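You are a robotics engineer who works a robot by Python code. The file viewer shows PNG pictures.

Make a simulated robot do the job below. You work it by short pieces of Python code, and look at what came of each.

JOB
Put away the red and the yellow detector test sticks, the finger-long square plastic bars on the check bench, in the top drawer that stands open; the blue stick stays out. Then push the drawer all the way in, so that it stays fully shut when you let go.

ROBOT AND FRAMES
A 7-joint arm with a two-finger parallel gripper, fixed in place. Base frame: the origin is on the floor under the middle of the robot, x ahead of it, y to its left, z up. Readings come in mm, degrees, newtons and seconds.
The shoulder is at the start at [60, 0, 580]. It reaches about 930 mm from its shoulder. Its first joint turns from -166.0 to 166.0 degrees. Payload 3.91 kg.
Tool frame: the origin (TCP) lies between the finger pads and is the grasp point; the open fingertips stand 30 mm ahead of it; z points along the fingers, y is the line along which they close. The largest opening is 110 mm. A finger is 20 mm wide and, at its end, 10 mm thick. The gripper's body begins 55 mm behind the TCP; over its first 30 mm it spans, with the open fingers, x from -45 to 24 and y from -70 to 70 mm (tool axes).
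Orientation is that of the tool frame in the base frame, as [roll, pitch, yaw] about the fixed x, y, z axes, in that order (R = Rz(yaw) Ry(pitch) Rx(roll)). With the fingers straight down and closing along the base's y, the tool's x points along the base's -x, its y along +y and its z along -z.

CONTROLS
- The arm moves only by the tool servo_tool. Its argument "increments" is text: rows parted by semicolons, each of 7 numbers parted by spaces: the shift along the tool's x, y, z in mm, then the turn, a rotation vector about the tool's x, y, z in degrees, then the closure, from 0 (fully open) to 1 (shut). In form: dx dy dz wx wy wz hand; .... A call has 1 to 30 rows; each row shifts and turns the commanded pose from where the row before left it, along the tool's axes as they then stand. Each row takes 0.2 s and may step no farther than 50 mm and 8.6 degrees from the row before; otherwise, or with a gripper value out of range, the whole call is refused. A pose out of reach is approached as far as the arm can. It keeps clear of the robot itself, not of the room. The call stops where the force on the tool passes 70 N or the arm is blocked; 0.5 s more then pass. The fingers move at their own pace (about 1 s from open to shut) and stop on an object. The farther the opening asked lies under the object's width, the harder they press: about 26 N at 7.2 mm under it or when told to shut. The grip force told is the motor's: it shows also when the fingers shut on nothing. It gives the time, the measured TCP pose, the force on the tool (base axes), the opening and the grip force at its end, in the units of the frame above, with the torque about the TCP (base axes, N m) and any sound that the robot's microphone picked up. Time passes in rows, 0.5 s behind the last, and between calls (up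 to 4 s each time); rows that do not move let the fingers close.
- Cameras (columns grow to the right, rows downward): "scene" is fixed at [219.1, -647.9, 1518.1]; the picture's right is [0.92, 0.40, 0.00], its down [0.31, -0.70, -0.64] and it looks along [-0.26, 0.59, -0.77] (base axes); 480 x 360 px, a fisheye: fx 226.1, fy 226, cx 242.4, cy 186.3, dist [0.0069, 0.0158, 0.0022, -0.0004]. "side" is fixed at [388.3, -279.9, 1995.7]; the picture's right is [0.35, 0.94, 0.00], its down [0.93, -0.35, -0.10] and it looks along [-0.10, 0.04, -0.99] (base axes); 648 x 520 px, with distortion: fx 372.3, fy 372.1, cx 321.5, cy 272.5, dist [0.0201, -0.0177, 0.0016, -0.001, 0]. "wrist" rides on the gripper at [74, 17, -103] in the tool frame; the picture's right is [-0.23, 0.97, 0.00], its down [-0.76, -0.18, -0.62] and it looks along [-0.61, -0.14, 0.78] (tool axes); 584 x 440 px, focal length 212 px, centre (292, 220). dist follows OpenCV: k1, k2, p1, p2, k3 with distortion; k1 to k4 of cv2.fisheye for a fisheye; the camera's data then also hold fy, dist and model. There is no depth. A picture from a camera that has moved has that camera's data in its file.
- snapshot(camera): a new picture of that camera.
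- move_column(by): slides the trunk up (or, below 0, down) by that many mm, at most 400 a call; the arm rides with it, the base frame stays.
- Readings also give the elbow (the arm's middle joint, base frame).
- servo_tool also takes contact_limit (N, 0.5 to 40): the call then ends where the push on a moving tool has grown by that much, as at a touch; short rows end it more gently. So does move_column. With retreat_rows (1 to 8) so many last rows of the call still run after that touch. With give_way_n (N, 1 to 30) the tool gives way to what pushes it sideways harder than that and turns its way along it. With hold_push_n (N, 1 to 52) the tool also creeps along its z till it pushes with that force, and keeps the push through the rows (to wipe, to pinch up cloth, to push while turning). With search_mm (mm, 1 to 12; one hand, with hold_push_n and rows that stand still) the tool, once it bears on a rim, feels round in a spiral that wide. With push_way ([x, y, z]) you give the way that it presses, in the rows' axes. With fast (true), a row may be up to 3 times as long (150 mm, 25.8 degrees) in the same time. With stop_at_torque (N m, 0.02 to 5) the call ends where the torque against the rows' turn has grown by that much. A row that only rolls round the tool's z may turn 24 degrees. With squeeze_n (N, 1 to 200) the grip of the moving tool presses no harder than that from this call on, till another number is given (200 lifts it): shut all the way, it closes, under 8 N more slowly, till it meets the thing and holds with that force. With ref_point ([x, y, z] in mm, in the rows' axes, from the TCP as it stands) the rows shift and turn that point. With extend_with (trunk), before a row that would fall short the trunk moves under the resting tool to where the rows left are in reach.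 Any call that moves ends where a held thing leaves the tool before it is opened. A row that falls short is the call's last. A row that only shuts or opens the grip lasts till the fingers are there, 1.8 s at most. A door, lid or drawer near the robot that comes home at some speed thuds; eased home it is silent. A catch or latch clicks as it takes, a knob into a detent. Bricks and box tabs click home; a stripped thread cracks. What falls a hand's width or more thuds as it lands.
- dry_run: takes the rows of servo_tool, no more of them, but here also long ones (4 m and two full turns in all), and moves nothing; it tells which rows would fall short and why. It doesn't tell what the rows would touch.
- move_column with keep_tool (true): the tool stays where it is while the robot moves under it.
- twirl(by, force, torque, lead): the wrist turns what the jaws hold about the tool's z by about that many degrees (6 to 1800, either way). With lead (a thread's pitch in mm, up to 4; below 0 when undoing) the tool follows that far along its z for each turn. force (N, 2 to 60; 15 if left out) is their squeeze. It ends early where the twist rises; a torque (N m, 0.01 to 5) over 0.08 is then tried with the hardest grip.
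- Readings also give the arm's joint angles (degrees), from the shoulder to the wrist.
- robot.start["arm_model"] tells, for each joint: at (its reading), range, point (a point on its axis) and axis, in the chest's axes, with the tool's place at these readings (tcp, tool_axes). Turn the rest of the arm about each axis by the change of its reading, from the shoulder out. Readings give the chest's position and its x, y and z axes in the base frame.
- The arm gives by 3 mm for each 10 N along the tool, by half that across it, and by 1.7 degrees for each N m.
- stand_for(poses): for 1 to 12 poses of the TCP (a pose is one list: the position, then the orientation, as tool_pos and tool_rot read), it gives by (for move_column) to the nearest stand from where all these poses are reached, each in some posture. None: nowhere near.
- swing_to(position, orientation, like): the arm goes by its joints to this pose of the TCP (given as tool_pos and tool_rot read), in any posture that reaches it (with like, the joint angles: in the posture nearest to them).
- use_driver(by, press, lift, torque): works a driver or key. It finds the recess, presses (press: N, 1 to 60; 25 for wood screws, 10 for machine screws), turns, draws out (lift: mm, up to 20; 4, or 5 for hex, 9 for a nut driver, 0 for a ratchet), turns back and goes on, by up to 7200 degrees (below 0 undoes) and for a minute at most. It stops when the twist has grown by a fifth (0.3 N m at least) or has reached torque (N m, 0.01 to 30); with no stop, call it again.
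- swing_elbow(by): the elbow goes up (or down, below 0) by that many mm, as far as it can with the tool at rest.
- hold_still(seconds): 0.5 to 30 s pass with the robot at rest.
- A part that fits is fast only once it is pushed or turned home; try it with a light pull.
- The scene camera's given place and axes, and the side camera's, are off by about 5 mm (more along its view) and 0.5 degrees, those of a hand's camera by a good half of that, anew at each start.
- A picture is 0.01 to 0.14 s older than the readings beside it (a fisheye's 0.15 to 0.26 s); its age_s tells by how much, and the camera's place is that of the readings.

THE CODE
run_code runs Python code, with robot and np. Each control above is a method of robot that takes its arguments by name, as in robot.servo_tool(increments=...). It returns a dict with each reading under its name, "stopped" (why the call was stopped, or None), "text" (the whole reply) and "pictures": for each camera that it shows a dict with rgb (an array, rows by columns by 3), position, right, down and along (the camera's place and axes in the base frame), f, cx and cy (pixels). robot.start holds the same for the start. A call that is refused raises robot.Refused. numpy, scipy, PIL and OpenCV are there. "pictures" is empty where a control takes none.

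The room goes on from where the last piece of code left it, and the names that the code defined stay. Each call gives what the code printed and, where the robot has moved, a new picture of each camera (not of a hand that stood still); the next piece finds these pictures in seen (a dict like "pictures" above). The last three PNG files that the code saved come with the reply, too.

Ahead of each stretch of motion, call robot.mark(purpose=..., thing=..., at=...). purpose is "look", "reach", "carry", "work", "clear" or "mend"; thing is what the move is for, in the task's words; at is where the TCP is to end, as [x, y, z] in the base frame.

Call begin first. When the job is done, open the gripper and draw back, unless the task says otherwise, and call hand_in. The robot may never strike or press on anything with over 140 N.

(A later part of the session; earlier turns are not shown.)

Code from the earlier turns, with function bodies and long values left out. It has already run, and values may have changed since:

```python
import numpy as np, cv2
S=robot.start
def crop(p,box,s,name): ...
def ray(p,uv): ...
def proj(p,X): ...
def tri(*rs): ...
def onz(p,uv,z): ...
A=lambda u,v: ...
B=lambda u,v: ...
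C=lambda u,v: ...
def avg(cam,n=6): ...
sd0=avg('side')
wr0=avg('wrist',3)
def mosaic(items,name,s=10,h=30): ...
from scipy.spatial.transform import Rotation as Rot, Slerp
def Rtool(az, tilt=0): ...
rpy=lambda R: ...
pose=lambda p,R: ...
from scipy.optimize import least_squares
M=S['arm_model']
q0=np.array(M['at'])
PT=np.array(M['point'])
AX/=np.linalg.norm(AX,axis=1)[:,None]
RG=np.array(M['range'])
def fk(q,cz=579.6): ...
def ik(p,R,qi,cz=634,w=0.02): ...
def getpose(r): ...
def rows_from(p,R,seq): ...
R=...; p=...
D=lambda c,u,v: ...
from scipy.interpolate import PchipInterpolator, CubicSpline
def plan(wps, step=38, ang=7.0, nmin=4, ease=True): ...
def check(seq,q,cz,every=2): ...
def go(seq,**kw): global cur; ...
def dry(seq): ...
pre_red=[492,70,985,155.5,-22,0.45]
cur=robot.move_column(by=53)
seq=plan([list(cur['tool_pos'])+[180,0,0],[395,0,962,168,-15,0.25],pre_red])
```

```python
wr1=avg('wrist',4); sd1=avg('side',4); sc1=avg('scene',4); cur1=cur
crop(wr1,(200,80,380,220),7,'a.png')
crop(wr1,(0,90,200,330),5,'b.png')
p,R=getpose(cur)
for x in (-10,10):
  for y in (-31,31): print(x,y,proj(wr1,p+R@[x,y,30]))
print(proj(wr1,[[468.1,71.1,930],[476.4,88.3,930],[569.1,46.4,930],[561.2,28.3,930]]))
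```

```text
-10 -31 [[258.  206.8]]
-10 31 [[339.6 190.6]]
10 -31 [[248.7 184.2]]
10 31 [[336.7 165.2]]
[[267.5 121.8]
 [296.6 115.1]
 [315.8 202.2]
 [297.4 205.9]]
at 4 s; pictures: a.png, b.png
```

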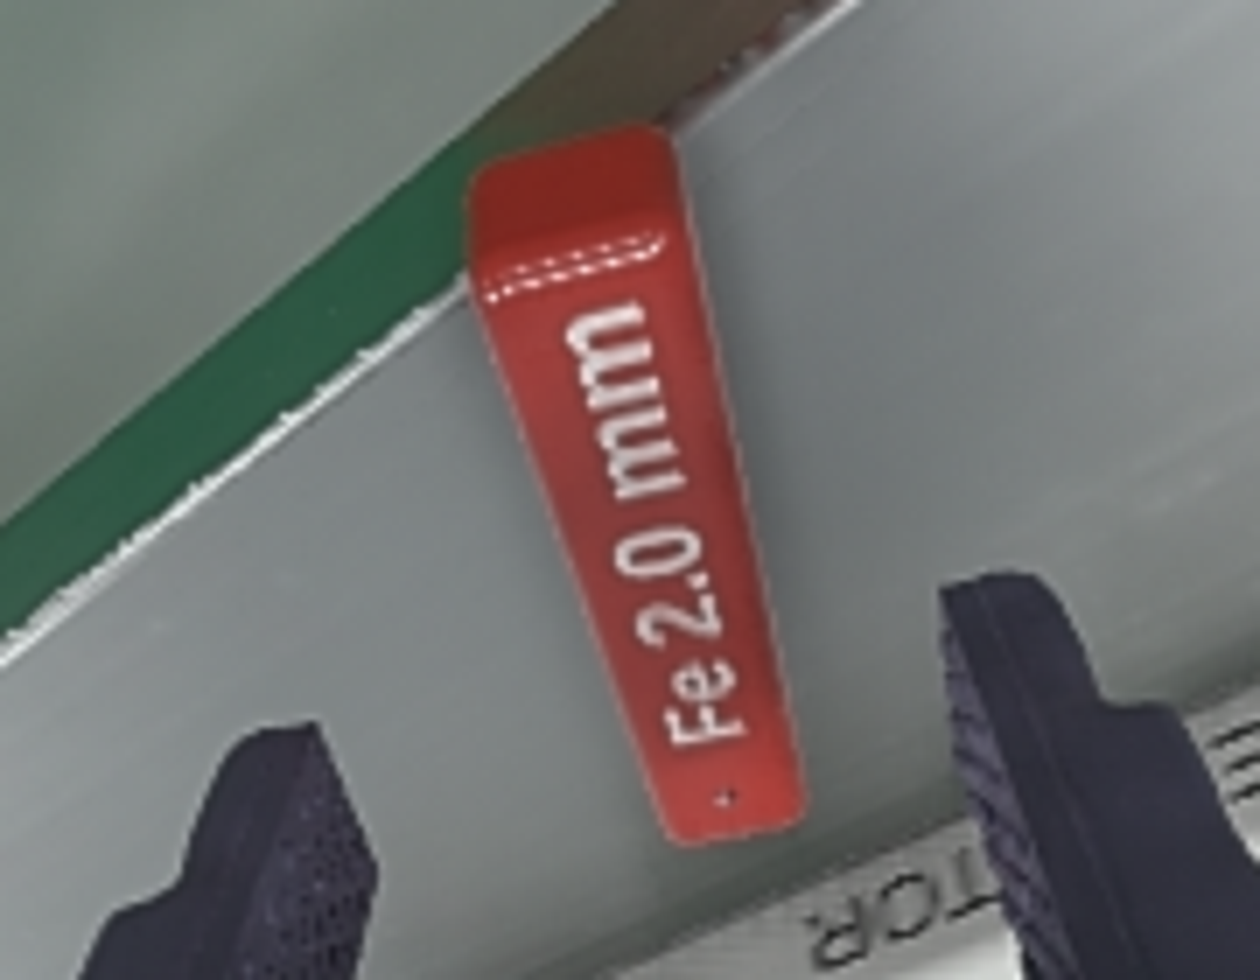

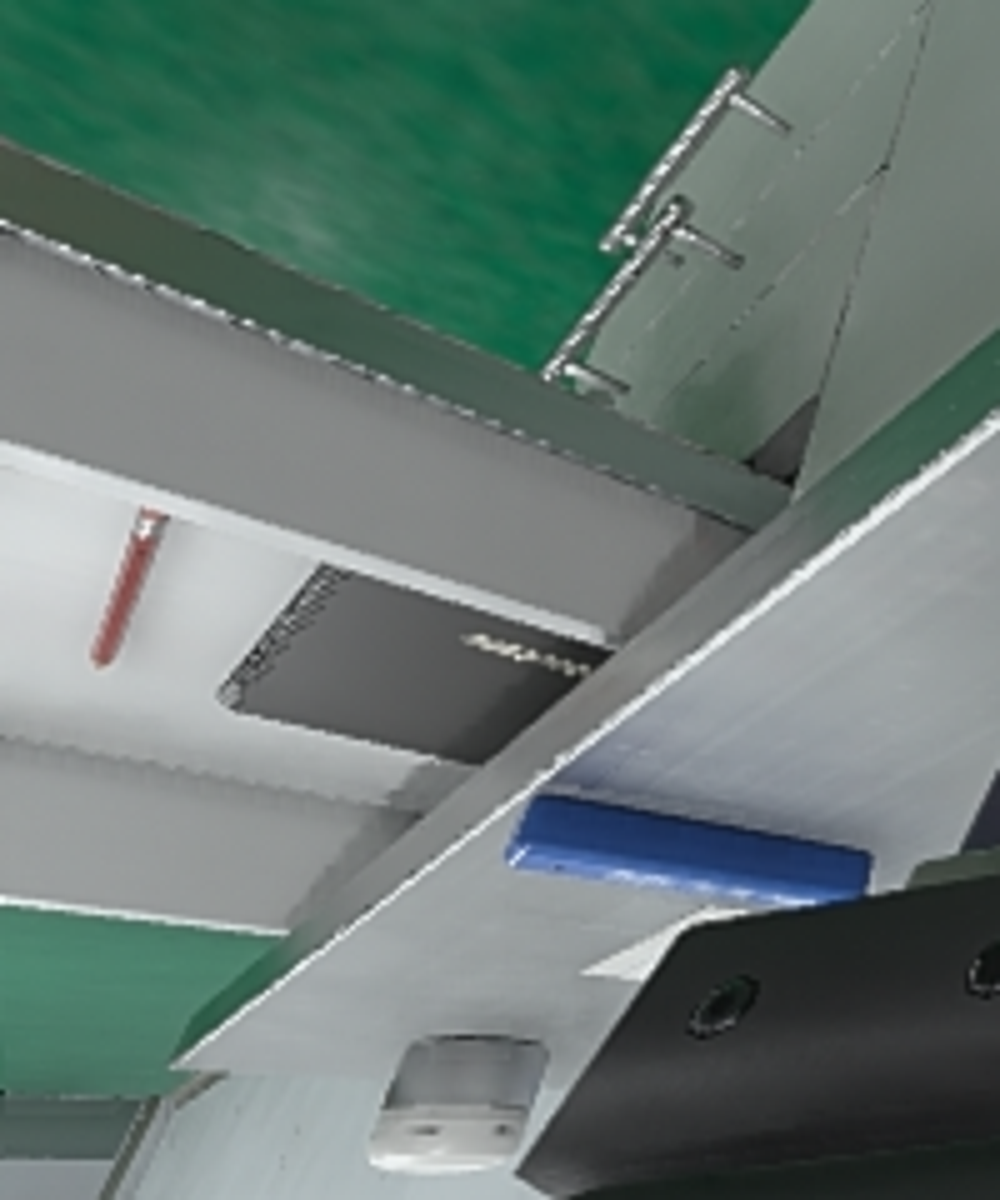

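```python
Z=lambda x0,y0,s:(lambda u,v:(x0+(u+.5)/s-.5,y0+(v+.5)/s-.5))
E=Z(200,80,7);F=Z(0,90,5)
print('finger tips seen',E(315,721),E(378,870),E(940,587))
print('ball',tri(ray(wr1,E(725,797)),ray(sd0,D((449,313),305,437))))
print('near top',tri(ray(wr1,E(578,250)),ray(sd0,D((449,313),311,126))))
print('far top',tri(ray(wr1,E(738,838)),ray(sd0,D((449,313),300,486))))
for z in (925,928,930,933):
    c=[onz(wr1,E(*uv),z) for uv in ((466,275),(692,222),(809,823),(668,853))]
    print(z,c,np.mean(c,0),[round(np.linalg.norm(c[i]-c[i-1]),1) for i in range(4)],'bottom',onz(wr1,E(572,138),z-20),'edge',onz(wr1,E(0,660),z-20),onz(wr1,E(850,0),z-20))
print('bench corner',tri(ray(wr1,F(171,1066)),ray(sd0,A(155,838))))
print('pencil',tri(ray(wr1,F(152,512)),ray(sd0,A(622,507))),tri(ray(wr1,F(97,672)),ray(sd0,A(417,589))))
print('card',tri(ray(wr1,F(579,973)),ray(sd0,A(632,781))))
def ony(p,uv,y,k=1):
    o,d=ray(p,uv);return (o+d*(y-o[k])/d[k]).round(1)
print('wall top',ony(wr1,F(0,440),-283),ony(wr1,F(600,628),-284),ony(wr1,F(0,900),-742))
print('handle 2',tri(ray(wr1,F(680,203)),ray(wr0,(162,208))),'post foot',tri(ray(wr1,F(740,262)),ray(wr0,(164,220))))
```

```text
finger tips seen (244.57142857142856, 182.57142857142856) (253.57142857142856, 203.85714285714286) (333.8571428571429, 163.42857142857144)
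ball (array([552.5,  43.7, 926.9]), [1.4, 1.4])
near top (array([472.5,  80.2, 927.2]), [0.3, 0.3])
far top (array([565.1,  37.8, 924.6]), [1.4, 1.4])
925 [array([468.6,  69.6, 925. ]), array([478.1,  89.2, 925. ]), array([567.3,  47.5, 925. ]), array([558.9,  27.4, 925. ])] [518.2  58.4 925. ] [np.float64(99.7), np.float64(21.8), np.float64(98.5), np.float64(21.8)] bottom [474.7  79.  905. ] edge [480.5 -28.8 905. ] [481.3 107.7 905. ]
928 [array([467. ,  70.9, 928. ]), array([476.3,  90.1, 928. ]), array([563.5,  49.3, 928. ]), array([555.3,  29.7, 928. ])] [515.5  60.  928. ] [np.float64(97.4), np.float64(21.3), np.float64(96.3), np.float64(21.2)] bottom [473.2  80.  908. ] edge [478.9 -25.7 908. ] [479.7 108.1 908. ]
930 [array([466. ,  71.8, 930. ]), array([475.1,  90.7, 930. ]), array([560.9,  50.6, 930. ]), array([552.8,  31.3, 930. ])] [513.7  61.1 930. ] [np.float64(95.8), np.float64(21.0), np.float64(94.7), np.float64(20.9)] bottom [472.2  80.7 910. ] edge [477.9 -23.6 910. ] [478.6 108.4 910. ]
933 [array([464.5,  73.2, 933. ]), array([473.3,  91.6, 933. ]), array([557.1,  52.5, 933. ]), array([549.2,  33.6, 933. ])] [511.   62.7 933. ] [np.float64(93.5), np.float64(20.4), np.float64(92.5), np.float64(20.5)] bottom [470.8  81.6 913. ] edge [476.3 -20.4 913. ] [477.  108.8 913. ]
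bench corner (array([ 480.3, -807. ,  902.4]), [2.3, 2.3])
pencil (array([ 377.7, -437.7,  771.6]), [2.4, 2.4]) (array([ 382. , -615.5,  767.6]), [1.6, 1.6])
card (array([ 562.1, -478.4,  908. ]), [1.9, 1.9])
wall top [ 354.  -283.   841.9] [ 483.9 -284.   841.1] [ 390.3 -742.   841.7]
handle 2 (array([ 476.4, -415.6,  511.4]), [0.2, 0.2]) post foot (array([ 516.1, -441.6,  502.5]), [0.4, 0.4])
at 4 s; pictures: none, as the robot has not moved
```

```python
g_red=[514.3,60.3,939.5,155,-10,0.5]
robot.mark(purpose='reach',thing='red detector test stick',at=g_red[:3])
seq=plan([list(cur['tool_pos'])+[155.5,-22,0.45],g_red],step=22,ang=4.5)
seq+= [(seq[-1][0],seq[-1][1],1.0)]
check(seq,cur['joint angles'],cur['chest position'][2],1)
if dry(seq): go(seq)
```

```text
0 [495.6  67.6 981.4] q [ 16.9   8.2  39.5  59.9 -20.2  98.4  40.5] err 0.0 elbow [145.4  -1.8 999.6] wrist [ 429.7   97.7 1173.1]
1 [500.3  65.8 970.9] q [ 17.    9.6  39.5  59.7 -19.3  99.4  40.6] err 0.0 elbow [154.5  -4.8 997.4] wrist [ 442.6   92.2 1165.8]
2 [507.3  63.  955.2] q [ 17.2  11.9  39.4  59.2 -17.9 100.9  40.7] err 0.0 elbow [168.4  -9.3 993.4] wrist [ 462.2   83.9 1154.1]
3 [512.   61.2 944.7] q [ 17.3  13.5  39.3  58.9 -17.  101.9  40.8] err 0.0 elbow [178.  -12.5 990.3] wrist [ 475.3   78.2 1145.7]
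4 [514.3  60.3 939.5] q [ 17.3  14.4  39.3  58.7 -16.6 102.4  40.9] err 0.0 elbow [182.8 -14.1 988.6] wrist [ 481.9   75.4 1141.4]
5 [514.3  60.3 939.5] q [ 17.3  14.4  39.3  58.7 -16.6 102.4  40.9] err 0.0 elbow [182.8 -14.1 988.6] wrist [ 481.9   75.4 1141.4]
6 every row is in reach
clock: 6.0
tool_pos: [513.8, 61.2, 941.5]
tool_rot: [180.0, 9.9, 155.2]
force: [1.5, 1.1, 8.3]
ft_torque: [-0.02, 0.04, 0.03]
gripper_width: 21.3
grip_force: 26.3
joint angles: [17.2, 14.0, 38.5, 58.4, -16.0, 102.8, 40.3]
elbow: [180.9, -11.9, 992.0]
joints allow a turn about the tool's z of: [130.0, -230.0]
trunk travel left (down, up): [-188.0, 2.0]
chest position: [-0.1, 1.0, 633.0]
chest axes: [[1.0, 0.0001, -0.0009], [-0.0001, 1.0, -0.0013], [0.0009, 0.0013, 1.0]]
off aim [-0.5  0.9  2. ] [0.  0.1 0.2]
at 6 s; pictures: scene, wrist, side
```

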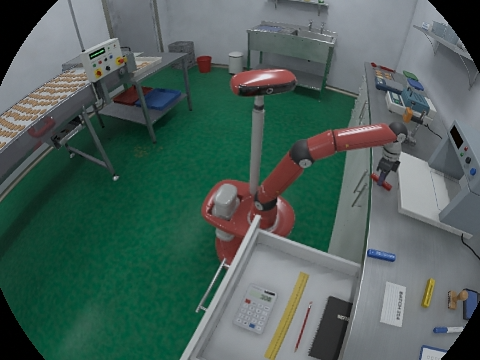

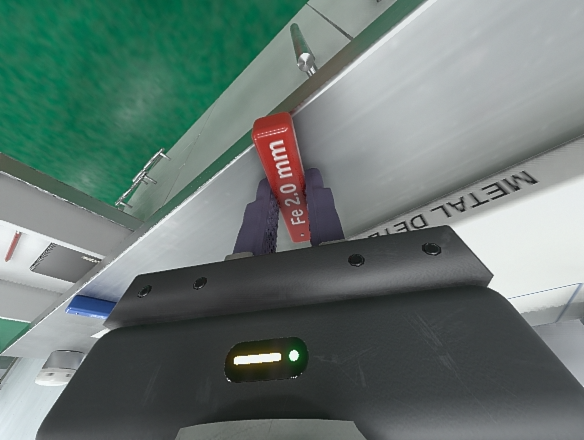

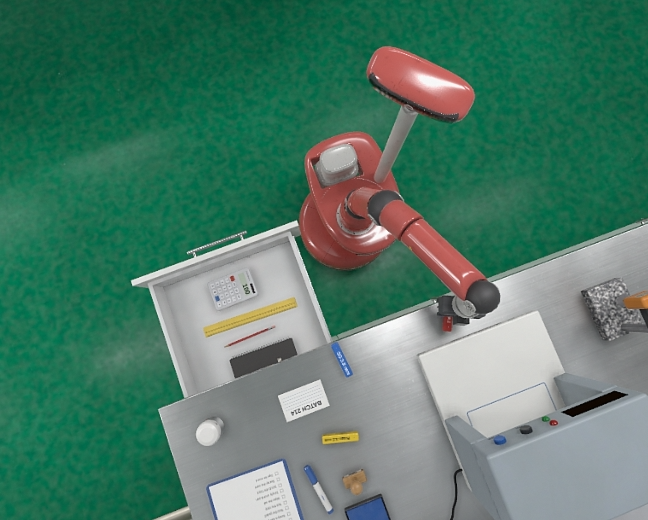

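```python
wr2=seen['wrist'];cur2=cur
crop(wr2,(200,100,380,260),6,'a.png')
crop(wr2,(0,120,200,400),4,'b.png')
pre_place=[262,-376,822,90,-10,1]
seqc=plan([list(cur['tool_pos'])+[155,-10,1],[496,58,975,154,-16,1],[410,-120,975,130,-17,1],[290,-345,935,97,-12,1],[263,-375,875,90,-10,1],pre_place])
check(seqc,cur['joint angles'],cur['chest position'][2],1);dry(seqc)
```

```text
0 [509.   60.9 952.8] q [ 16.5  13.2  38.6  57.7 -17.3 102.7  40.7] err 0.0 elbow [176.5 -10.8 990.9] wrist [ 470.4   79.1 1153.3]
1 [497.8  58.5 974.3] q [ 16.6  10.7  38.4  57.2 -18.6 102.4  40.6] err 0.0 elbow [161.3  -6.6 995.6] wrist [ 447.4   83.  1171.5]
2 [473.   32.9 975. ] q [ 21.4   4.7  35.3  63.6 -14.2 100.   39.4] err 0.0 elbow [ 124.9   -2.9 1003.9] wrist [ 422.4   62.  1171.5]
3 [457.5  -0.6 975. ] q [ 25.3   1.1  31.7  67.1 -11.6  98.9  37.6] err 0.0 elbow [ 104.1    0.2 1007. ] wrist [ 408.6   32.8 1171.3]
4 [444.3 -35.  975. ] q [ 28.6  -1.2  28.2  69.4 -10.   98.2  35.9] err 0.0 elbow [  90.7    2.6 1008.3] wrist [ 397.8    2.4 1171.1]
5 [431.4 -69.5 975. ] q [31.5 -2.8 24.8 71.  -9.  97.7 34.4] err 0.0 elbow [  82.     4.  1008.9] wrist [ 387.8  -28.5 1171.1]
6 [ 417.6 -103.7  975. ] q [34.2 -3.8 21.6 72.  -8.5 97.4 33.1] err 0.0 elbow [  76.3    4.6 1009.2] wrist [ 377.3  -59.3 1171. ]
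7 [ 401.5 -136.9  974.8] q [36.9 -4.6 18.4 72.9 -8.1 97.2 31.9] err 0.0 elbow [  71.9    4.8 1009.3] wrist [ 365.   -89.5 1170.8]
8 [ 385.3 -169.9  973.2] q [39.5 -4.7 15.2 73.4 -7.8 97.  30.8] err 0.0 elbow [  70.5    3.1 1009.4] wrist [ 353.1 -120.7 1169.6]
9 [ 369.1 -202.9  970.3] q [42.  -4.3 12.3 73.5 -7.6 96.8 29.9] err 0.0 elbow [  71.8   -1.  1009.4] wrist [ 341.7 -152.8 1167.2]
10 [ 352.8 -235.7  966. ] q [44.6 -3.4  9.4 73.2 -7.4 96.7 29. ] err 0.0 elbow [  75.1   -7.5 1009.2] wrist [ 330.5 -185.8 1163.6]
11 [ 336.2 -268.2  960.2] q [47.1 -2.   6.7 72.7 -7.1 96.5 28.5] err 0.0 elbow [  79.8  -16.2 1008.7] wrist [ 318.9 -219.2 1158.5]
12 [ 319.  -299.8  952.6] q [49.7 -0.3  4.1 72.1 -6.8 96.2 28.2] err 0.0 elbow [  85.1  -26.8 1007.8] wrist [ 306.6 -252.8 1151.7]
13 [ 300.6 -330.1  942.3] q [52.3  1.6  1.6 71.7 -6.3 95.7 28.3] err 0.0 elbow [  90.   -38.4 1006.5] wrist [ 292.9 -285.8 1142.3]
14 [ 281.2 -355.6  924.9] q [54.6  2.8 -0.6 73.1 -5.7 94.1 29.2] err 0.0 elbow [  92.   -47.2 1005.3] wrist [ 277.9 -315.1 1125.8]
15 [ 266.9 -371.   894.8] q [56.2  2.9 -2.1 78.1 -5.2 90.1 30.4] err 0.0 elbow [  90.1  -49.  1005.2] wrist [ 266.3 -334.3 1096.5]
16 [ 262.5 -375.5  858.9] q [56.7  2.1 -2.5 85.1 -5.1 84.2 30.9] err 0.0 elbow [  86.6  -45.  1006. ] wrist [ 262.5 -339.8 1060.7]
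17 [ 262.1 -375.9  834.3] q [56.7  1.6 -2.6 89.7 -5.1 80.1 31.3] err 0.0 elbow [  85.   -42.6 1006.4] wrist [ 262.1 -340.3 1036.2]
18 [ 262. -376.  822.] q [56.7  1.5 -2.6 91.9 -5.2 78.  31.4] err 0.0 elbow [  84.5  -41.9 1006.5] wrist [ 262.  -340.3 1023.9]
19 every row is in reach
at 6 s; pictures: scene, wrist, side, a.png, b.png
```

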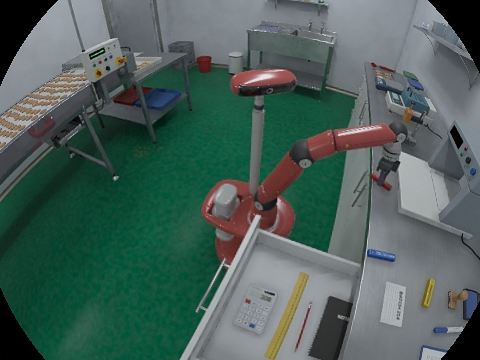

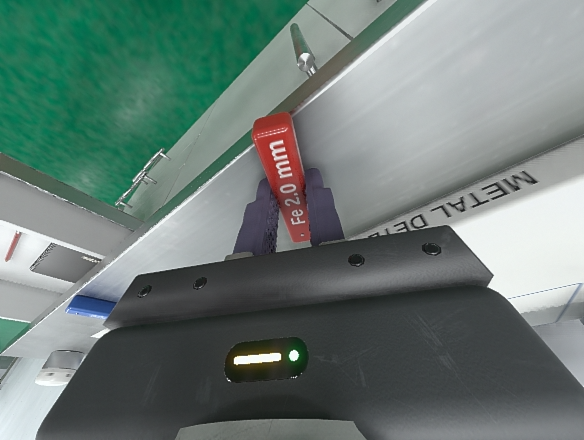

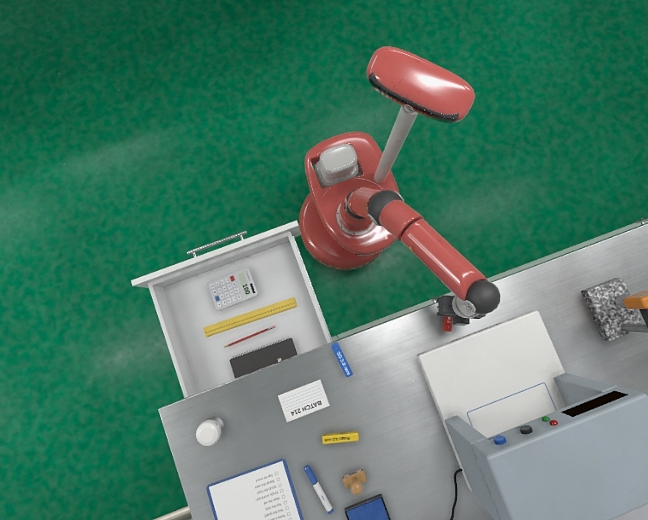

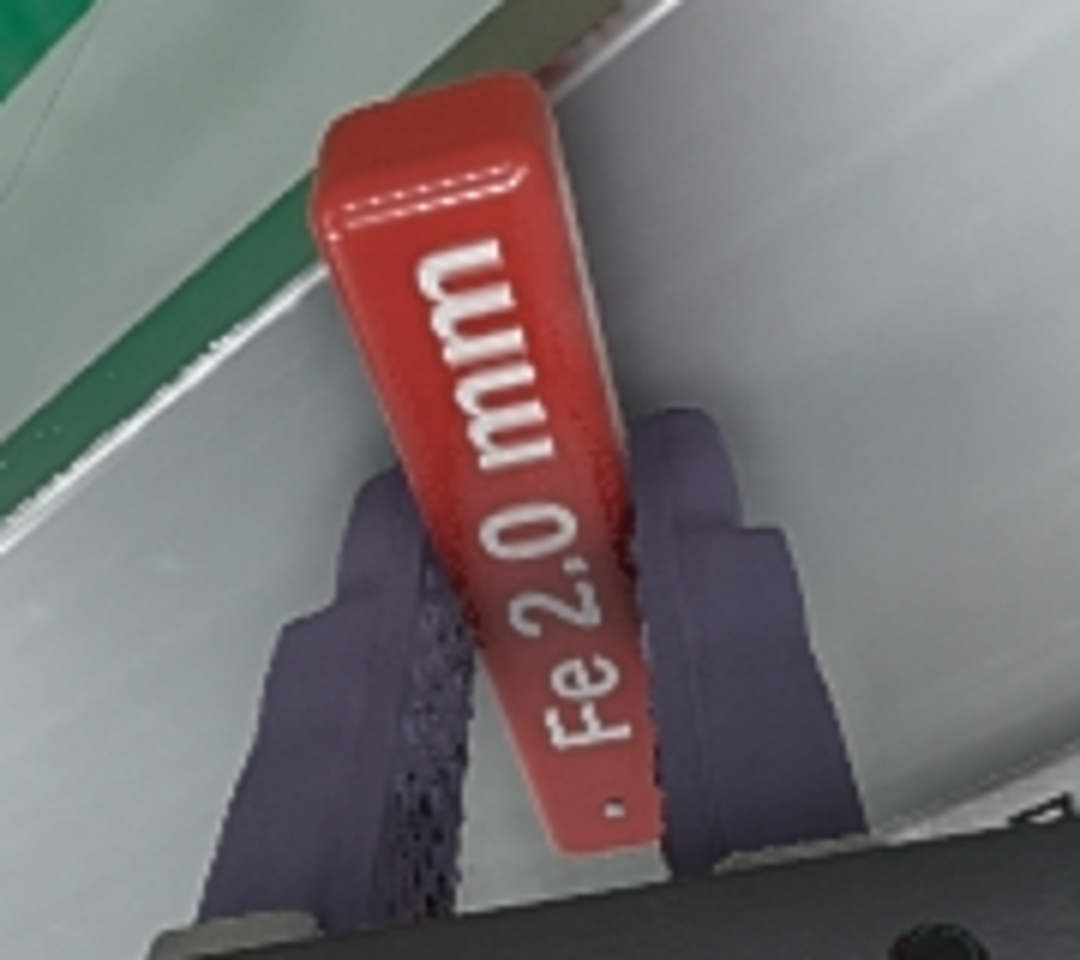

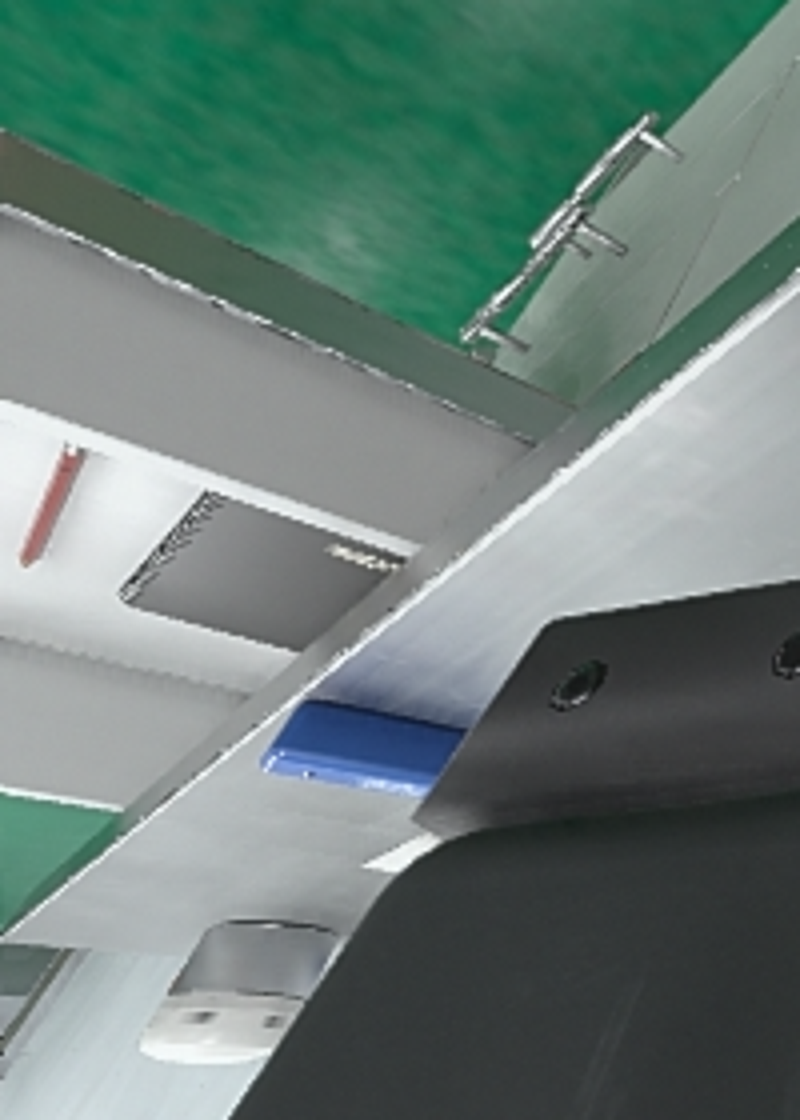

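```python
G=Z(200,100,6)
print(tri(ray(wr1,E(725,797)),ray(wr2,G(613,806))),tri(ray(wr1,E(640,305)),ray(wr2,G(497,242))),tri(ray(wr1,E(657,563)),ray(wr2,G(529,537))))
for z in (925,928,930):
    c=[onz(wr2,G(*uv),z) for uv in ((305,210),(562,145),(668,845),(557,860))]
    print(z,np.mean(c,0),[round(np.linalg.norm(c[i]-c[i-1]),1) for i in range(4)],'edge',onz(wr2,G(0,545),z-22),onz(wr2,G(672,0),z-22))
robot.mark(purpose='carry',thing='red detector test stick',at=[262,-376,802])
go(seqc)
```

```text
(array([517.3,  62. , 956. ]), [0.4, 0.4]) (array([478.5,  81.3, 930.2]), [0.9, 0.9]) (array([498.4,  68. , 939.1]), [0.6, 0.6])
925 [516.3  55.8 925. ] [np.float64(97.1), np.float64(22.2), np.float64(98.2), np.float64(15.6)] edge [481.   -3.1 903. ] [481.6  98.8 903. ]
928 [514.   57.4 928. ] [np.float64(94.3), np.float64(21.6), np.float64(95.4), np.float64(15.2)] edge [480.   -0.3 906. ] [480.6  99.2 906. ]
930 [512.6  58.5 930. ] [np.float64(92.3), np.float64(21.2), np.float64(93.5), np.float64(14.9)] edge [479.3   1.5 908. ] [479.9  99.4 908. ]
clock: 10.9
tool_pos: [259.8, -375.8, 817.2]
tool_rot: [179.9, 9.9, 90.0]
force: [-0.1, -0.7, -0.1]
ft_torque: [0.03, 0.02, -0.03]
gripper_width: 21.3
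grip_force: 26.2
joint angles: [53.8, 1.2, -5.9, 92.7, -4.9, 77.5, 31.0]
elbow: [84.2, -40.4, 1006.7]
joints allow a turn about the tool's z of: [140.0, -200.0]
trunk travel left (down, up): [-188.0, 2.0]
chest position: [0.5, -1.0, 631.6]
chest axes: [[1.0, 0.0, -0.0005], [0.0, 1.0, 0.0005], [0.0005, -0.0005, 1.0]]
off aim [-2.2  0.2 -4.8] [ 0.1 -0.1  0. ]
at 11 s; pictures: scene, wrist, side
```

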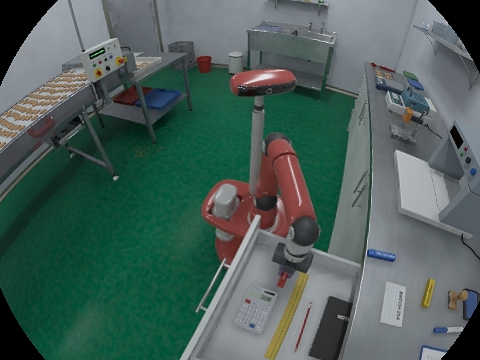

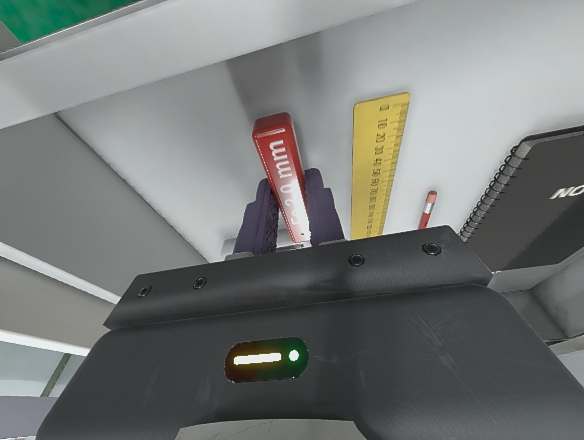

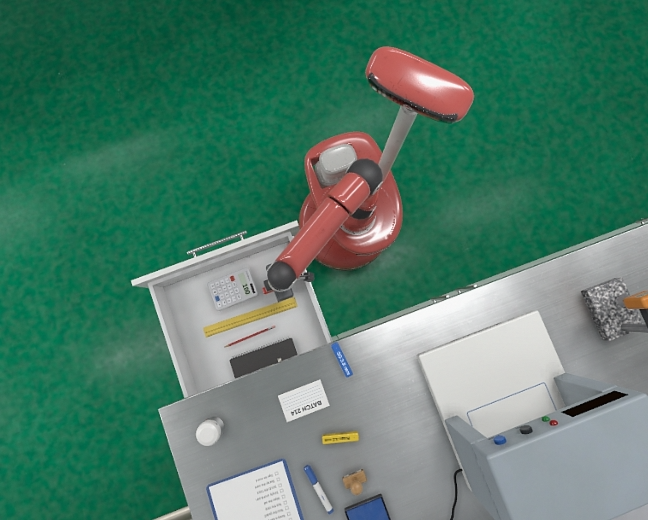

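```python
wr3=seen['wrist']
print(tri(ray(wr3,(353,103)),ray(sd0,A(699,389))),tri(ray(wr3,(410.5,91.5)),ray(sd0,A(709,427))),tri(ray(wr3,(433,191)),ray(sd0,A(622,507))))
p,R=getpose(cur)
go([(p+[1,0,-8],R,1),(p+[2,0,-14],R,1),(p+[2,0,-17],R,1),(p+[2,0,-20],R,1),(p+[2,0,-23],R,1)],contact_limit=2.5)
```

```text
(array([ 310.8, -347.5,  757.4]), [0.5, 0.5]) (array([ 344.5, -349. ,  761.3]), [1.2, 1.2]) (array([ 379.9, -439. ,  763.6]), [0.2, 0.2])
clock: 12.7
tool_pos: [263.2, -376.0, 799.1]
tool_rot: [179.9, 9.8, 90.1]
force: [-0.6, -0.2, -0.8]
ft_torque: [0.02, 0.03, -0.03]
gripper_width: 21.3
grip_force: 26.0
joint angles: [53.5, 1.5, -6.0, 95.5, -4.9, 74.5, 31.6]
elbow: [84.1, -38.9, 1003.1]
joints allow a turn about the tool's z of: [140.0, -200.0]
trunk travel left (down, up): [-188.0, 2.0]
chest position: [0.5, -1.0, 631.6]
chest axes: [[1.0, 0.0, -0.0005], [0.0, 1.0, 0.0005], [0.0005, -0.0005, 1.0]]
stopped in row 5: the force on the tool changed by as much as was asked; the commanded pose now lies on the row's line, as far along as the tool got
off aim [ 1.4 -0.2  4.9] [0.1 0.  0.1]
at 13 s; pictures: scene, wrist, side
```

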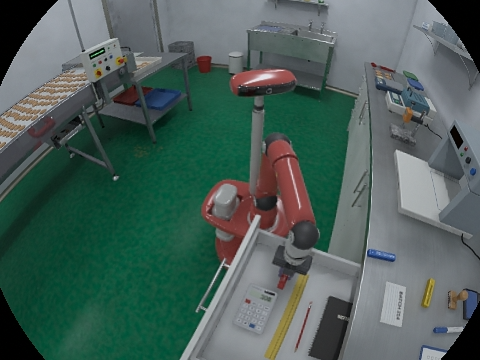

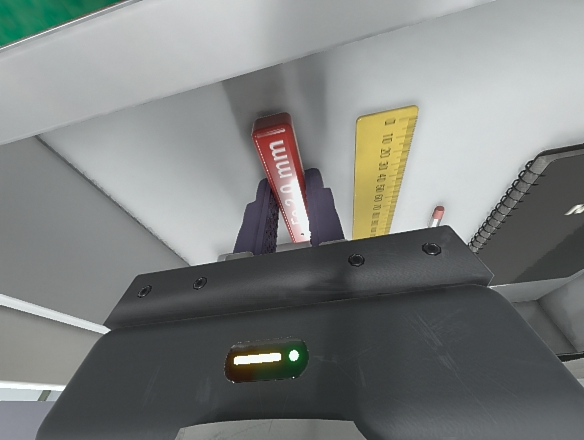

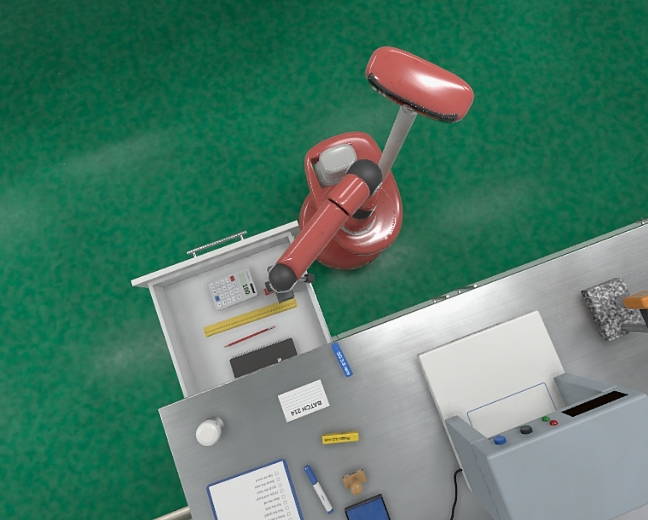

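```python
azy=-15.2;hy=np.array([np.cos(np.radians(azy)),np.sin(np.radians(azy)),0])
gy=np.array([728.5,-354,934])-13.5*hy
pre_y=gy-36*hy+[0,0,28]
p,R=getpose(cur)
seq_open=[(p,R,0.6)]
seqy=plan([list(p)+[90,-10,0.6],[263,-375,850,88,-10,0.6],[320,-365,935,55,0,0.4],[450,-345,985,15,25,0.05],[600,-335,985,-10,50,0],list(pre_y)+[azy,57,0]],ang=7.8)
check(seqy,cur['joint angles'],cur['chest position'][2],1);dry(seq_open+seqy+[(gy,Rtool(azy,57),0)]);print(gy,pre_y)
```

```text
0 [ 263.1 -375.9  811.7] q [53.3  1.5 -5.9 93.3 -5.2 76.6 31.8] err 0.0 elbow [  85.1  -41.7 1005.1] wrist [ 263.2 -340.2 1013.6]
1 [ 263.  -375.4  836.9] q [53.3  1.8 -5.8 88.9 -5.2 80.8 32.5] err 0.0 elbow [  86.   -42.8 1004.9] wrist [ 263.7 -339.7 1038.7]
2 [ 267.  -373.7  873.4] q [52.8  3.3 -5.7 80.9 -5.4 88.3 37.2] err 0.0 elbow [  92.6  -50.8 1003.4] wrist [ 270.4 -340.6 1075.7]
3 [ 278.6 -371.6  895.5] q [51.9  6.3 -5.7 73.4 -4.7 95.2 45.2] err 0.0 elbow [105.2 -65.3 999.8] wrist [ 284.6 -346.1 1098.8]
4 [ 291.6 -369.5  910.9] q [ 51.1   9.4  -6.   66.6  -3.2 101.   53.2] err 0.0 elbow [118.5 -80.2 994.9] wrist [ 298.  -352.5 1115.1]
5 [ 305.6 -367.3  923.8] q [ 50.4  12.6  -6.4  60.   -1.  106.2  61.3] err 0.0 elbow [132.1 -95.1 988.9] wrist [ 310.  -359.1 1128.6]
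6 [ 321.  -364.8  935.7] q [ 50.   16.   -6.8  53.1   2.1 111.1  69.7] err 0.0 elbow [ 145.8 -110.5  981.3] wrist [ 320.6 -365.2 1140.7]
7 [ 338.2 -361.8  947.7] q [ 57.5  19.2   6.4  46.1   1.3 115.   81.6] err 1.0 elbow [ 148.7 -132.7  972.8] wrist [ 329.2 -369.7 1151.9]
8 [ 357.  -358.5  959. ] q [ 63.6  21.1  19.4  42.6   0.2 115.   93.9] err 6.6 elbow [ 145.8 -146.2  968.1] wrist [ 332.4 -368.7 1159.1]
9 [ 377.5 -354.9  969.1] q [ 65.8  23.6  27.3  38.3   0.1 115.  105.2] err 8.9 elbow [ 149.8 -159.   961.1] wrist [ 336.9 -369.1 1165.3]
10 [ 399.5 -351.4  977.2] q [ 65.2  26.6  32.2  33.    0.1 115.  115.6] err 7.8 elbow [ 160.4 -170.9  952. ] wrist [ 343.9 -370.  1170. ]
11 [ 423.2 -348.1  982.8] q [ 62.2  30.   33.9  26.6   0.1 115.  124.9] err 4.0 elbow [ 178.3 -180.7  940.3] wrist [ 354.1 -370.3 1172.7]
12 [ 448.8 -345.1  985. ] q [ 59.4  31.9  33.7  23.1   1.  112.3 132.8] err 0.0 elbow [ 192.4 -183.5  932.8] wrist [ 366.  -367.6 1171.2]
13 [ 475.9 -342.4  985. ] q [ 61.   28.9  34.1  30.9   4.1 102.  138.8] err 0.0 elbow [ 179.4 -172.8  944.3] wrist [ 375.4 -358.9 1162.9]
14 [ 504.4 -339.8  985. ] q [ 61.6  26.3  34.1  37.6   6.2  91.4 143.9] err 0.0 elbow [ 171.  -161.7  953.3] wrist [ 386.8 -347.4 1152.7]
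15 [ 535.5 -337.4  985. ] q [ 60.8  24.5  33.7  43.1   7.   80.7 148.9] err 0.0 elbow [ 167.9 -151.3  959.3] wrist [ 402.1 -333.4 1140.6]
16 [ 571.4 -335.5  985. ] q [ 58.1  23.9  32.7  46.5   6.   70.3 154.4] err 0.0 elbow [ 173.  -143.8  961. ] wrist [ 424.3 -317.7 1126.6]
17 [ 609.1 -335.1  984.5] q [ 53.4  25.6  30.9  46.1   2.9  62.6 159.7] err 0.0 elbow [ 189.3 -142.6  955.4] wrist [ 452.7 -305.1 1113.6]
18 [ 645.6 -337.3  975.3] q [ 48.8  28.3  28.8  44.9  -0.3  56.5 163.9] err 0.0 elbow [ 209.7 -144.4  945.6] wrist [ 483.5 -298.3 1094.6]
19 [ 669.  -339.7  966.4] q [ 45.9  30.7  27.5  43.3  -2.3  53.4 166.1] err 0.0 elbow [ 225.4 -146.8  936.5] wrist [ 504.3 -296.2 1080.5]
20 [ 680.7 -341.   962. ] q [ 44.5  32.2  26.8  41.9  -3.2  52.3 167. ] err 0.0 elbow [ 234.5 -148.4  930.6] wrist [ 514.9 -295.8 1073.7]
23 would fall short: row 10, 11 (row 10: joint 6 at its end (1 is at the shoulder); short by 20.0 mm and 7.0 degrees; another posture of the arm reaches the last pose; with extend_with the robot looks for a place from which the rows are in reach)
[ 715.5 -350.5  934. ] [ 680.7 -341.   962. ]
at 13 s; pictures: scene, wrist, side
```

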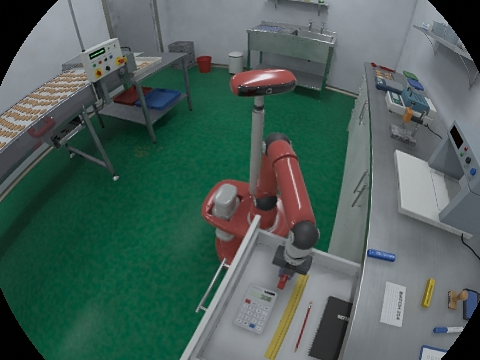

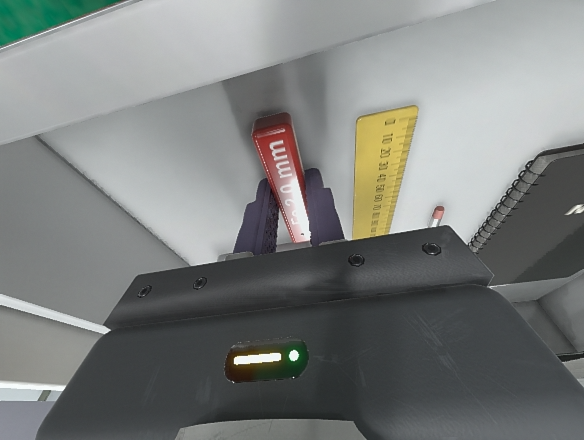

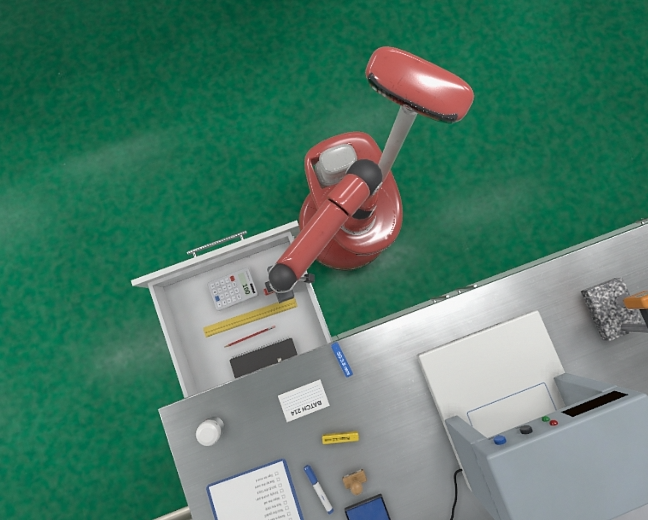

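```python
def RL(az,lx,ly): return Rot.from_rotvec(np.radians([ly,-lx,0])).as_matrix()@Rtool(az,0)
def L(az,t): return [az,t*np.cos(np.radians(az)),t*np.sin(np.radians(az))]
print(np.abs(RL(*L(-15,57))-Rtool(-15,57)).max())
def plan2(wps,step=38,ang=7.5,nmin=3):
    W=np.array(wps,float)
    def cost(a,b): return max(np.linalg.norm(a[:3]-b[:3])/step,np.degrees(Rot.from_matrix(RL(*a[3:6]).T@RL(*b[3:6])).magnitude())/ang,1e-6)
    s=np.r_[0,np.cumsum([cost(a,b) for a,b in zip(W[:-1],W[1:])])]
    f=PchipInterpolator(s,W); u=np.linspace(0,s[-1],300);F=f(u)
    Ln=np.r_[0,np.cumsum([cost(a,b) for a,b in zip(F[:-1],F[1:])])]
    n=nmin
    while True:
        v=np.array([min(1,(i+1)/3,(n-i)/3) for i in range(n)])
        if v.sum()>=Ln[-1]:break
        n+=1
    return [(g[:3],RL(*g[3:6]),float(np.clip(g[6],0,1))) for g in f(np.interp(np.cumsum(v)/v.sum()*Ln[-1],Ln,u))]
seqy=plan2([list(p)+L(90,-10)+[0.6],[263,-374,850,87,0,-10,0.6],[335,-360,935,52,12,-17,0.4],[460,-345,982,15,32,-18,0.05],[600,-336,982,-9,49,-16,0],list(pre_y)+L(azy,57)+[0]],ang=7.8)
qy=check(seqy+[(gy,Rtool(azy,57),0)],cur['joint angles'],cur['chest position'][2],2);dry(seq_open+seqy+[(gy,Rtool(azy,57),0)])
seqyc=plan2([list(gy)+L(azy,57)+[1],[670,-341,975]+L(azy,56)+[1],[470,-345,982,-15,28,-12,1],[290,-370,920,-15,-3,-3,1],[208,-380,850]+L(-15,-24)+[1],[203,-380,795]+L(-15,-31)+[1]],ang=7.8)
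check(seqyc,qy,cur['chest position'][2],2)
```

```text
1.1102230246251565e-16
0 [ 263.1 -375.6  811.4] q [53.3  1.5 -5.9 93.4 -5.1 76.5 32.1] err 0.0 elbow [  85.   -41.5 1005.1] wrist [ 263.1 -339.9 1013.3]
2 [ 267.  -372.   871.4] q [52.9  1.9 -5.7 83.  -4.8 85.6 38.4] err 0.0 elbow [  86.9  -43.4 1004.8] wrist [ 264.6 -334.3 1072.9]
4 [ 293.8 -366.6  906.3] q [51.3  1.8 -4.6 77.8 -3.4 85.9 54.8] err 0.0 elbow [  88.4  -41.7 1004.8] wrist [ 275.6 -317.1 1104.4]
6 [ 325.6 -361.5  929. ] q [49.5  2.1 -3.4 74.4 -1.6 83.9 71.2] err 0.0 elbow [  91.6  -42.  1004.5] wrist [ 289.  -302.9 1122. ]
8 [ 361.  -356.1  951.2] q [47.9  3.8 -2.6 69.4  1.6 82.9 87.2] err 0.0 elbow [ 100.5  -48.8 1002.9] wrist [ 304.3 -295.5 1138.6]
10 [ 401.8 -350.9  971. ] q [ 46.1   6.   -1.9  64.7   5.2  80.5 102.8] err 0.0 elbow [ 112.1  -57.2 1000.2] wrist [ 322.6 -289.8 1150. ]
12 [ 449.3 -346.   981.6] q [ 43.7   8.3  -1.2  62.    8.6  75.3 118. ] err 0.0 elbow [125.5 -65.1 996.8] wrist [ 347.2 -285.5 1148.8]
14 [ 505. -341.  982.] q [ 41.   11.3  -0.5  60.7  12.   67.6 132.5] err 0.0 elbow [142.9 -73.7 991.5] wrist [ 380.5 -283.4 1134.4]
16 [ 572.6 -336.5  982. ] q [ 37.7  16.7   0.   56.3  15.7  60.2 146. ] err 0.0 elbow [173.8 -89.2 979.4] wrist [ 426.6 -284.6 1116.3]
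18 [ 645.7 -337.9  973.6] q [ 34.4  25.5   0.2  47.4  17.8  54.9 155.7] err 0.0 elbow [ 221.1 -111.3  953.4] wrist [ 484.8 -290.7 1091.5]
20 [ 680.7 -341.   962. ] q [ 33.1  30.7   0.3  41.9  18.3  53.1 158.8] err 0.0 elbow [ 247.5 -122.9  934.2] wrist [ 514.9 -295.8 1073.7]
21 [ 715.5 -350.5  934. ] q [ 31.8  37.7  -0.2  34.7  17.6  53.1 160. ] err 0.0 elbow [ 279.8 -137.4  904.8] wrist [ 549.6 -305.3 1045.7]
23 every row is in reach
0 [ 708.  -348.2  943.4] q [ 32.   36.5  -0.2  35.   17.7  54.  160. ] err 0.0 elbow [ 274.7 -135.3  909.9] wrist [ 542.2 -303.1 1055.3]
2 [ 660.  -341.   975.9] q [ 34.1  29.    0.   41.6  18.5  56.8 158.6] err 0.0 elbow [ 237.5 -121.1  940.9] wrist [ 497.  -296.5 1091.9]
4 [ 586.7 -341.9  980. ] q [ 37.3  21.   -1.   49.8  17.7  64.4 155.9] err 0.0 elbow [ 194.1 -104.2  967.8] wrist [ 441.1 -297.7 1117.4]
6 [ 513.3 -343.6  981.7] q [ 39.7  17.2  -3.   50.3  14.2  77.9 154.1] err 0.0 elbow [171.5 -96.4 978.2] wrist [ 397.6 -300.7 1145.5]
8 [ 440.  -347.   979.6] q [ 42.4  14.7  -5.1  50.6  10.5  90.4 150.3] err 0.0 elbow [154.4 -92.1 984.4] wrist [ 359.1 -308.3 1163.9]
10 [ 370.3 -356.9  959.1] q [ 45.5  12.6  -7.3  54.7   6.2  98.8 144.3] err 0.0 elbow [139.5 -89.1 988.8] wrist [ 327.5 -327.9 1157.5]
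12 [ 304.8 -367.9  927.9] q [ 48.   11.6  -9.6  60.8  -0.3 104.3 137.6] err 0.0 elbow [129.7 -88.3 991.1] wrist [ 304.8 -353.3 1132.4]
14 [ 241.7 -376.2  891.3] q [ 50.   11.5 -11.7  68.2  -8.8 107.9 131.2] err 0.0 elbow [125.4 -91.3 991.1] wrist [ 288.2 -381.8 1090.9]
16 [ 205.2 -380.   831.6] q [ 49.8  13.1 -12.6  79.1 -17.4 106.2 130.3] err 0.0 elbow [131.4 -98.7 988. ] wrist [ 294.9 -404.3 1014.4]
18 [ 203. -380.  795.] q [ 48.9  14.2 -12.5  84.8 -19.5 102.7 132.7] err 0.0 elbow [ 137.7 -103.   985.5] wrist [ 305.1 -407.2  970.7]
at 13 s; pictures: scene, wrist, side
```

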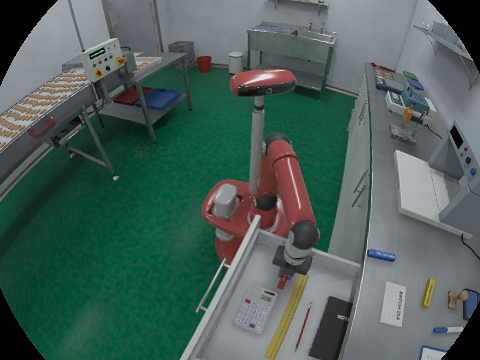

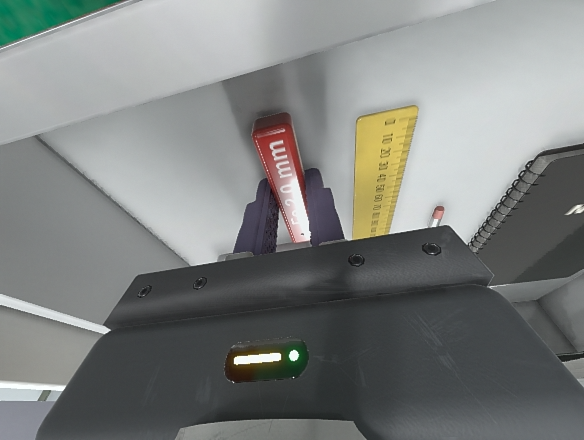

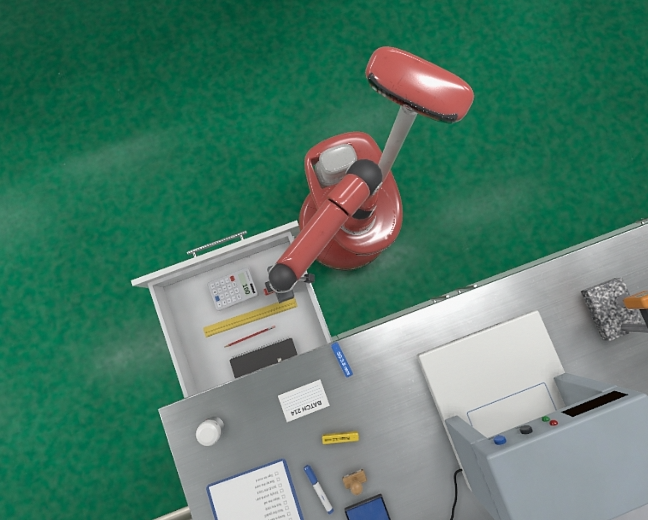

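```python
import itertools
def boxpts(xr,yr,zr,n=(3,5,3)): return np.array(list(itertools.product(np.linspace(*xr,n[0]),np.linspace(*yr,n[1]),np.linspace(*zr,n[2]))))
def handpts(w):
    a=w/2
    return np.vstack([boxpts((-10,10),(a,a+10),(15,30)),boxpts((-10,10),(-a-10,-a),(15,30)),boxpts((-10,10),(a,a+14),(-55,15),(2,2,8)),boxpts((-10,10),(-a-14,-a),(-55,15),(2,2,8)),
      boxpts((-45,24),(-70,70),(-110,-55),(5,9,4)),boxpts((-45,45),(-45,45),(-240,-110),(3,3,8)),boxpts((62,100),(0,36),(-135,-92))])
obs={'bench':([480,-805,880],[1200,1500,907]),'blue':([480,-288,905],[583,-254,928]),'wall':([118,-299,750],[512,-282,845]),'front':([100,-780,715],[119,-253,883]),'infront':([118,-740,750],[132,-283,845]),
'calc':([163,-597,760],[268,-453,790]),'stamp':([805,-385,905],[865,-320,980]),'handle':([54,-615,790],[68,-414,832])}
def clear(seq,w=None,O=None):
    out={}
    for k,(lo,hi) in (O or obs).items():
        best=(1e9,0)
        for i,(p,R,h) in enumerate(seq):
            X=p+handpts(w or 110*(1-h))@R.T
            d=np.linalg.norm(np.maximum(0,np.maximum(np.array(lo)-X,X-np.array(hi))),axis=1).min()
            best=min(best,(round(float(d)),i))
        out[k]=best
    print(out)
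clear(seqy)
p,R=getpose(cur)
seqy=plan2([list(p)+L(90,-10)+[0.6],[263,-374,850,87,0,-10,0.6],[335,-362,938,52,14,-16,0.55],[460,-350,990,13,36,-15,0.3],[600,-340,984,-9,50,-15,0],list(pre_y)+L(azy,57)+[0]],ang=7.8)
clear(seqy);clear([(gy,Rtool(azy,57),0)]);dry(seq_open+seqy)
```

```text
{'bench': (22, 13), 'blue': (6, 14), 'wall': (43, 0), 'front': (74, 0), 'infront': (63, 0), 'calc': (62, 0), 'stamp': (84, 20), 'handle': (132, 0)}
{'bench': (30, 20), 'blue': (20, 15), 'wall': (43, 0), 'front': (74, 0), 'infront': (63, 0), 'calc': (62, 0), 'stamp': (84, 20), 'handle': (132, 0)}
{'bench': (2, 0), 'blue': (40, 0), 'wall': (144, 0), 'front': (394, 0), 'infront': (398, 0), 'calc': (343, 0), 'stamp': (48, 0), 'handle': (468, 0)}
22 every row is in reach
at 13 s; pictures: scene, wrist, side
```

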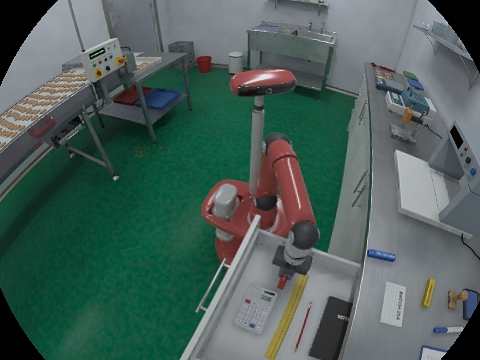

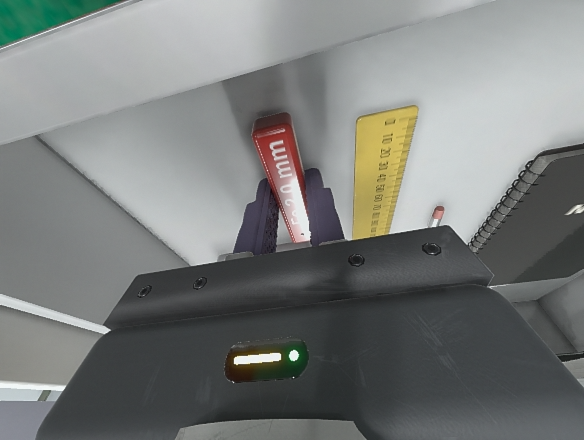

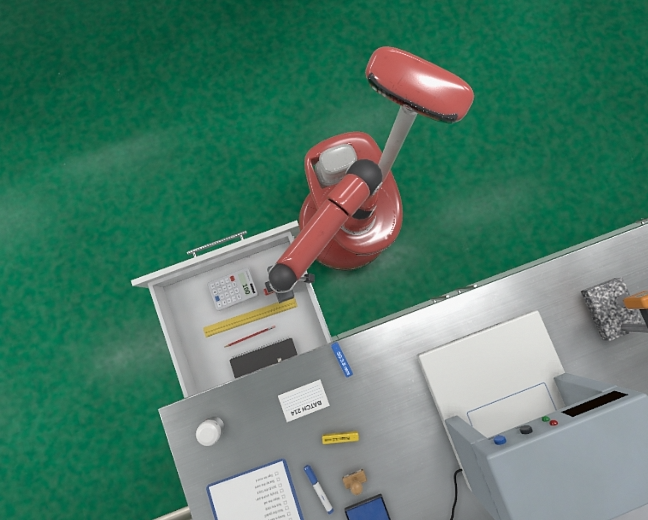

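```python
p,R=getpose(cur)
seqy=plan2([list(p)+L(90,-10)+[0.6],[263,-374,850,87,0,-10,0.6],[335,-364,942,52,14,-17,0.55],[460,-358,998,13,37,-16,0.3],[600,-347,992,-9,51,-15,0],list(pre_y)+L(azy,57)+[0]],ang=7.8)
clear(seqy)
if dry(seq_open+seqy):
    robot.mark(purpose='clear',thing='red detector test stick',at=[float(v) for v in p])
    go(seq_open)
    robot.mark(purpose='reach',thing='yellow detector test stick',at=[float(v) for v in gy])
    go(seqy)
```

```text
{'bench': (30, 20), 'blue': (31, 15), 'wall': (43, 0), 'front': (74, 0), 'infront': (63, 0), 'calc': (63, 0), 'stamp': (84, 20), 'handle': (132, 0)}
22 every row is in reach
clock: 13.2
tool_pos: [261.2, -374.0, 798.1]
tool_rot: [179.9, 9.8, 90.1]
force: [-0.5, 0.6, 0.9]
mean force: [0.55, -0.28, 0.54]
ft_torque: [-0.01, 0.02, -0.02]
gripper_width: 44.0
grip_force: 0.0
joint angles: [53.5, 1.4, -6.0, 95.7, -4.9, 74.5, 31.5]
elbow: [84.1, -38.9, 1003.1]
joints allow a turn about the tool's z of: [140.0, -200.0]
trunk travel left (down, up): [-188.0, 2.0]
chest position: [0.5, -0.9, 631.7]
chest axes: [[1.0, 0.0, -0.0005], [0.0, 1.0, 0.0004], [0.0005, -0.0004, 1.0]]
off aim [-2.  2. -1.] [0. 0. 0.]
clock: 18.6
tool_pos: [680.8, -343.8, 963.0]
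tool_rot: [179.7, -57.0, -15.5]
force: [0.3, -0.1, -0.3]
ft_torque: [-0.05, 0.03, 0.0]
gripper_width: 107.8
grip_force: 0.0
joint angles: [30.7, 30.8, -5.8, 41.5, 22.8, 53.8, 157.3]
elbow: [248.3, -120.1, 935.2]
joints allow a turn about the tool's z of: [20.0, -350.0]
trunk travel left (down, up): [-188.0, 2.0]
chest position: [1.5, -0.0, 632.1]
chest axes: [[1.0, 0.0, -0.0023], [0.0, 1.0, 0.0007], [0.0023, -0.0007, 1.0]]
off aim [ 0.1 -2.8  1. ] [-0.2  0.  -0.6]
at 19 s; pictures: scene, wrist, side
```

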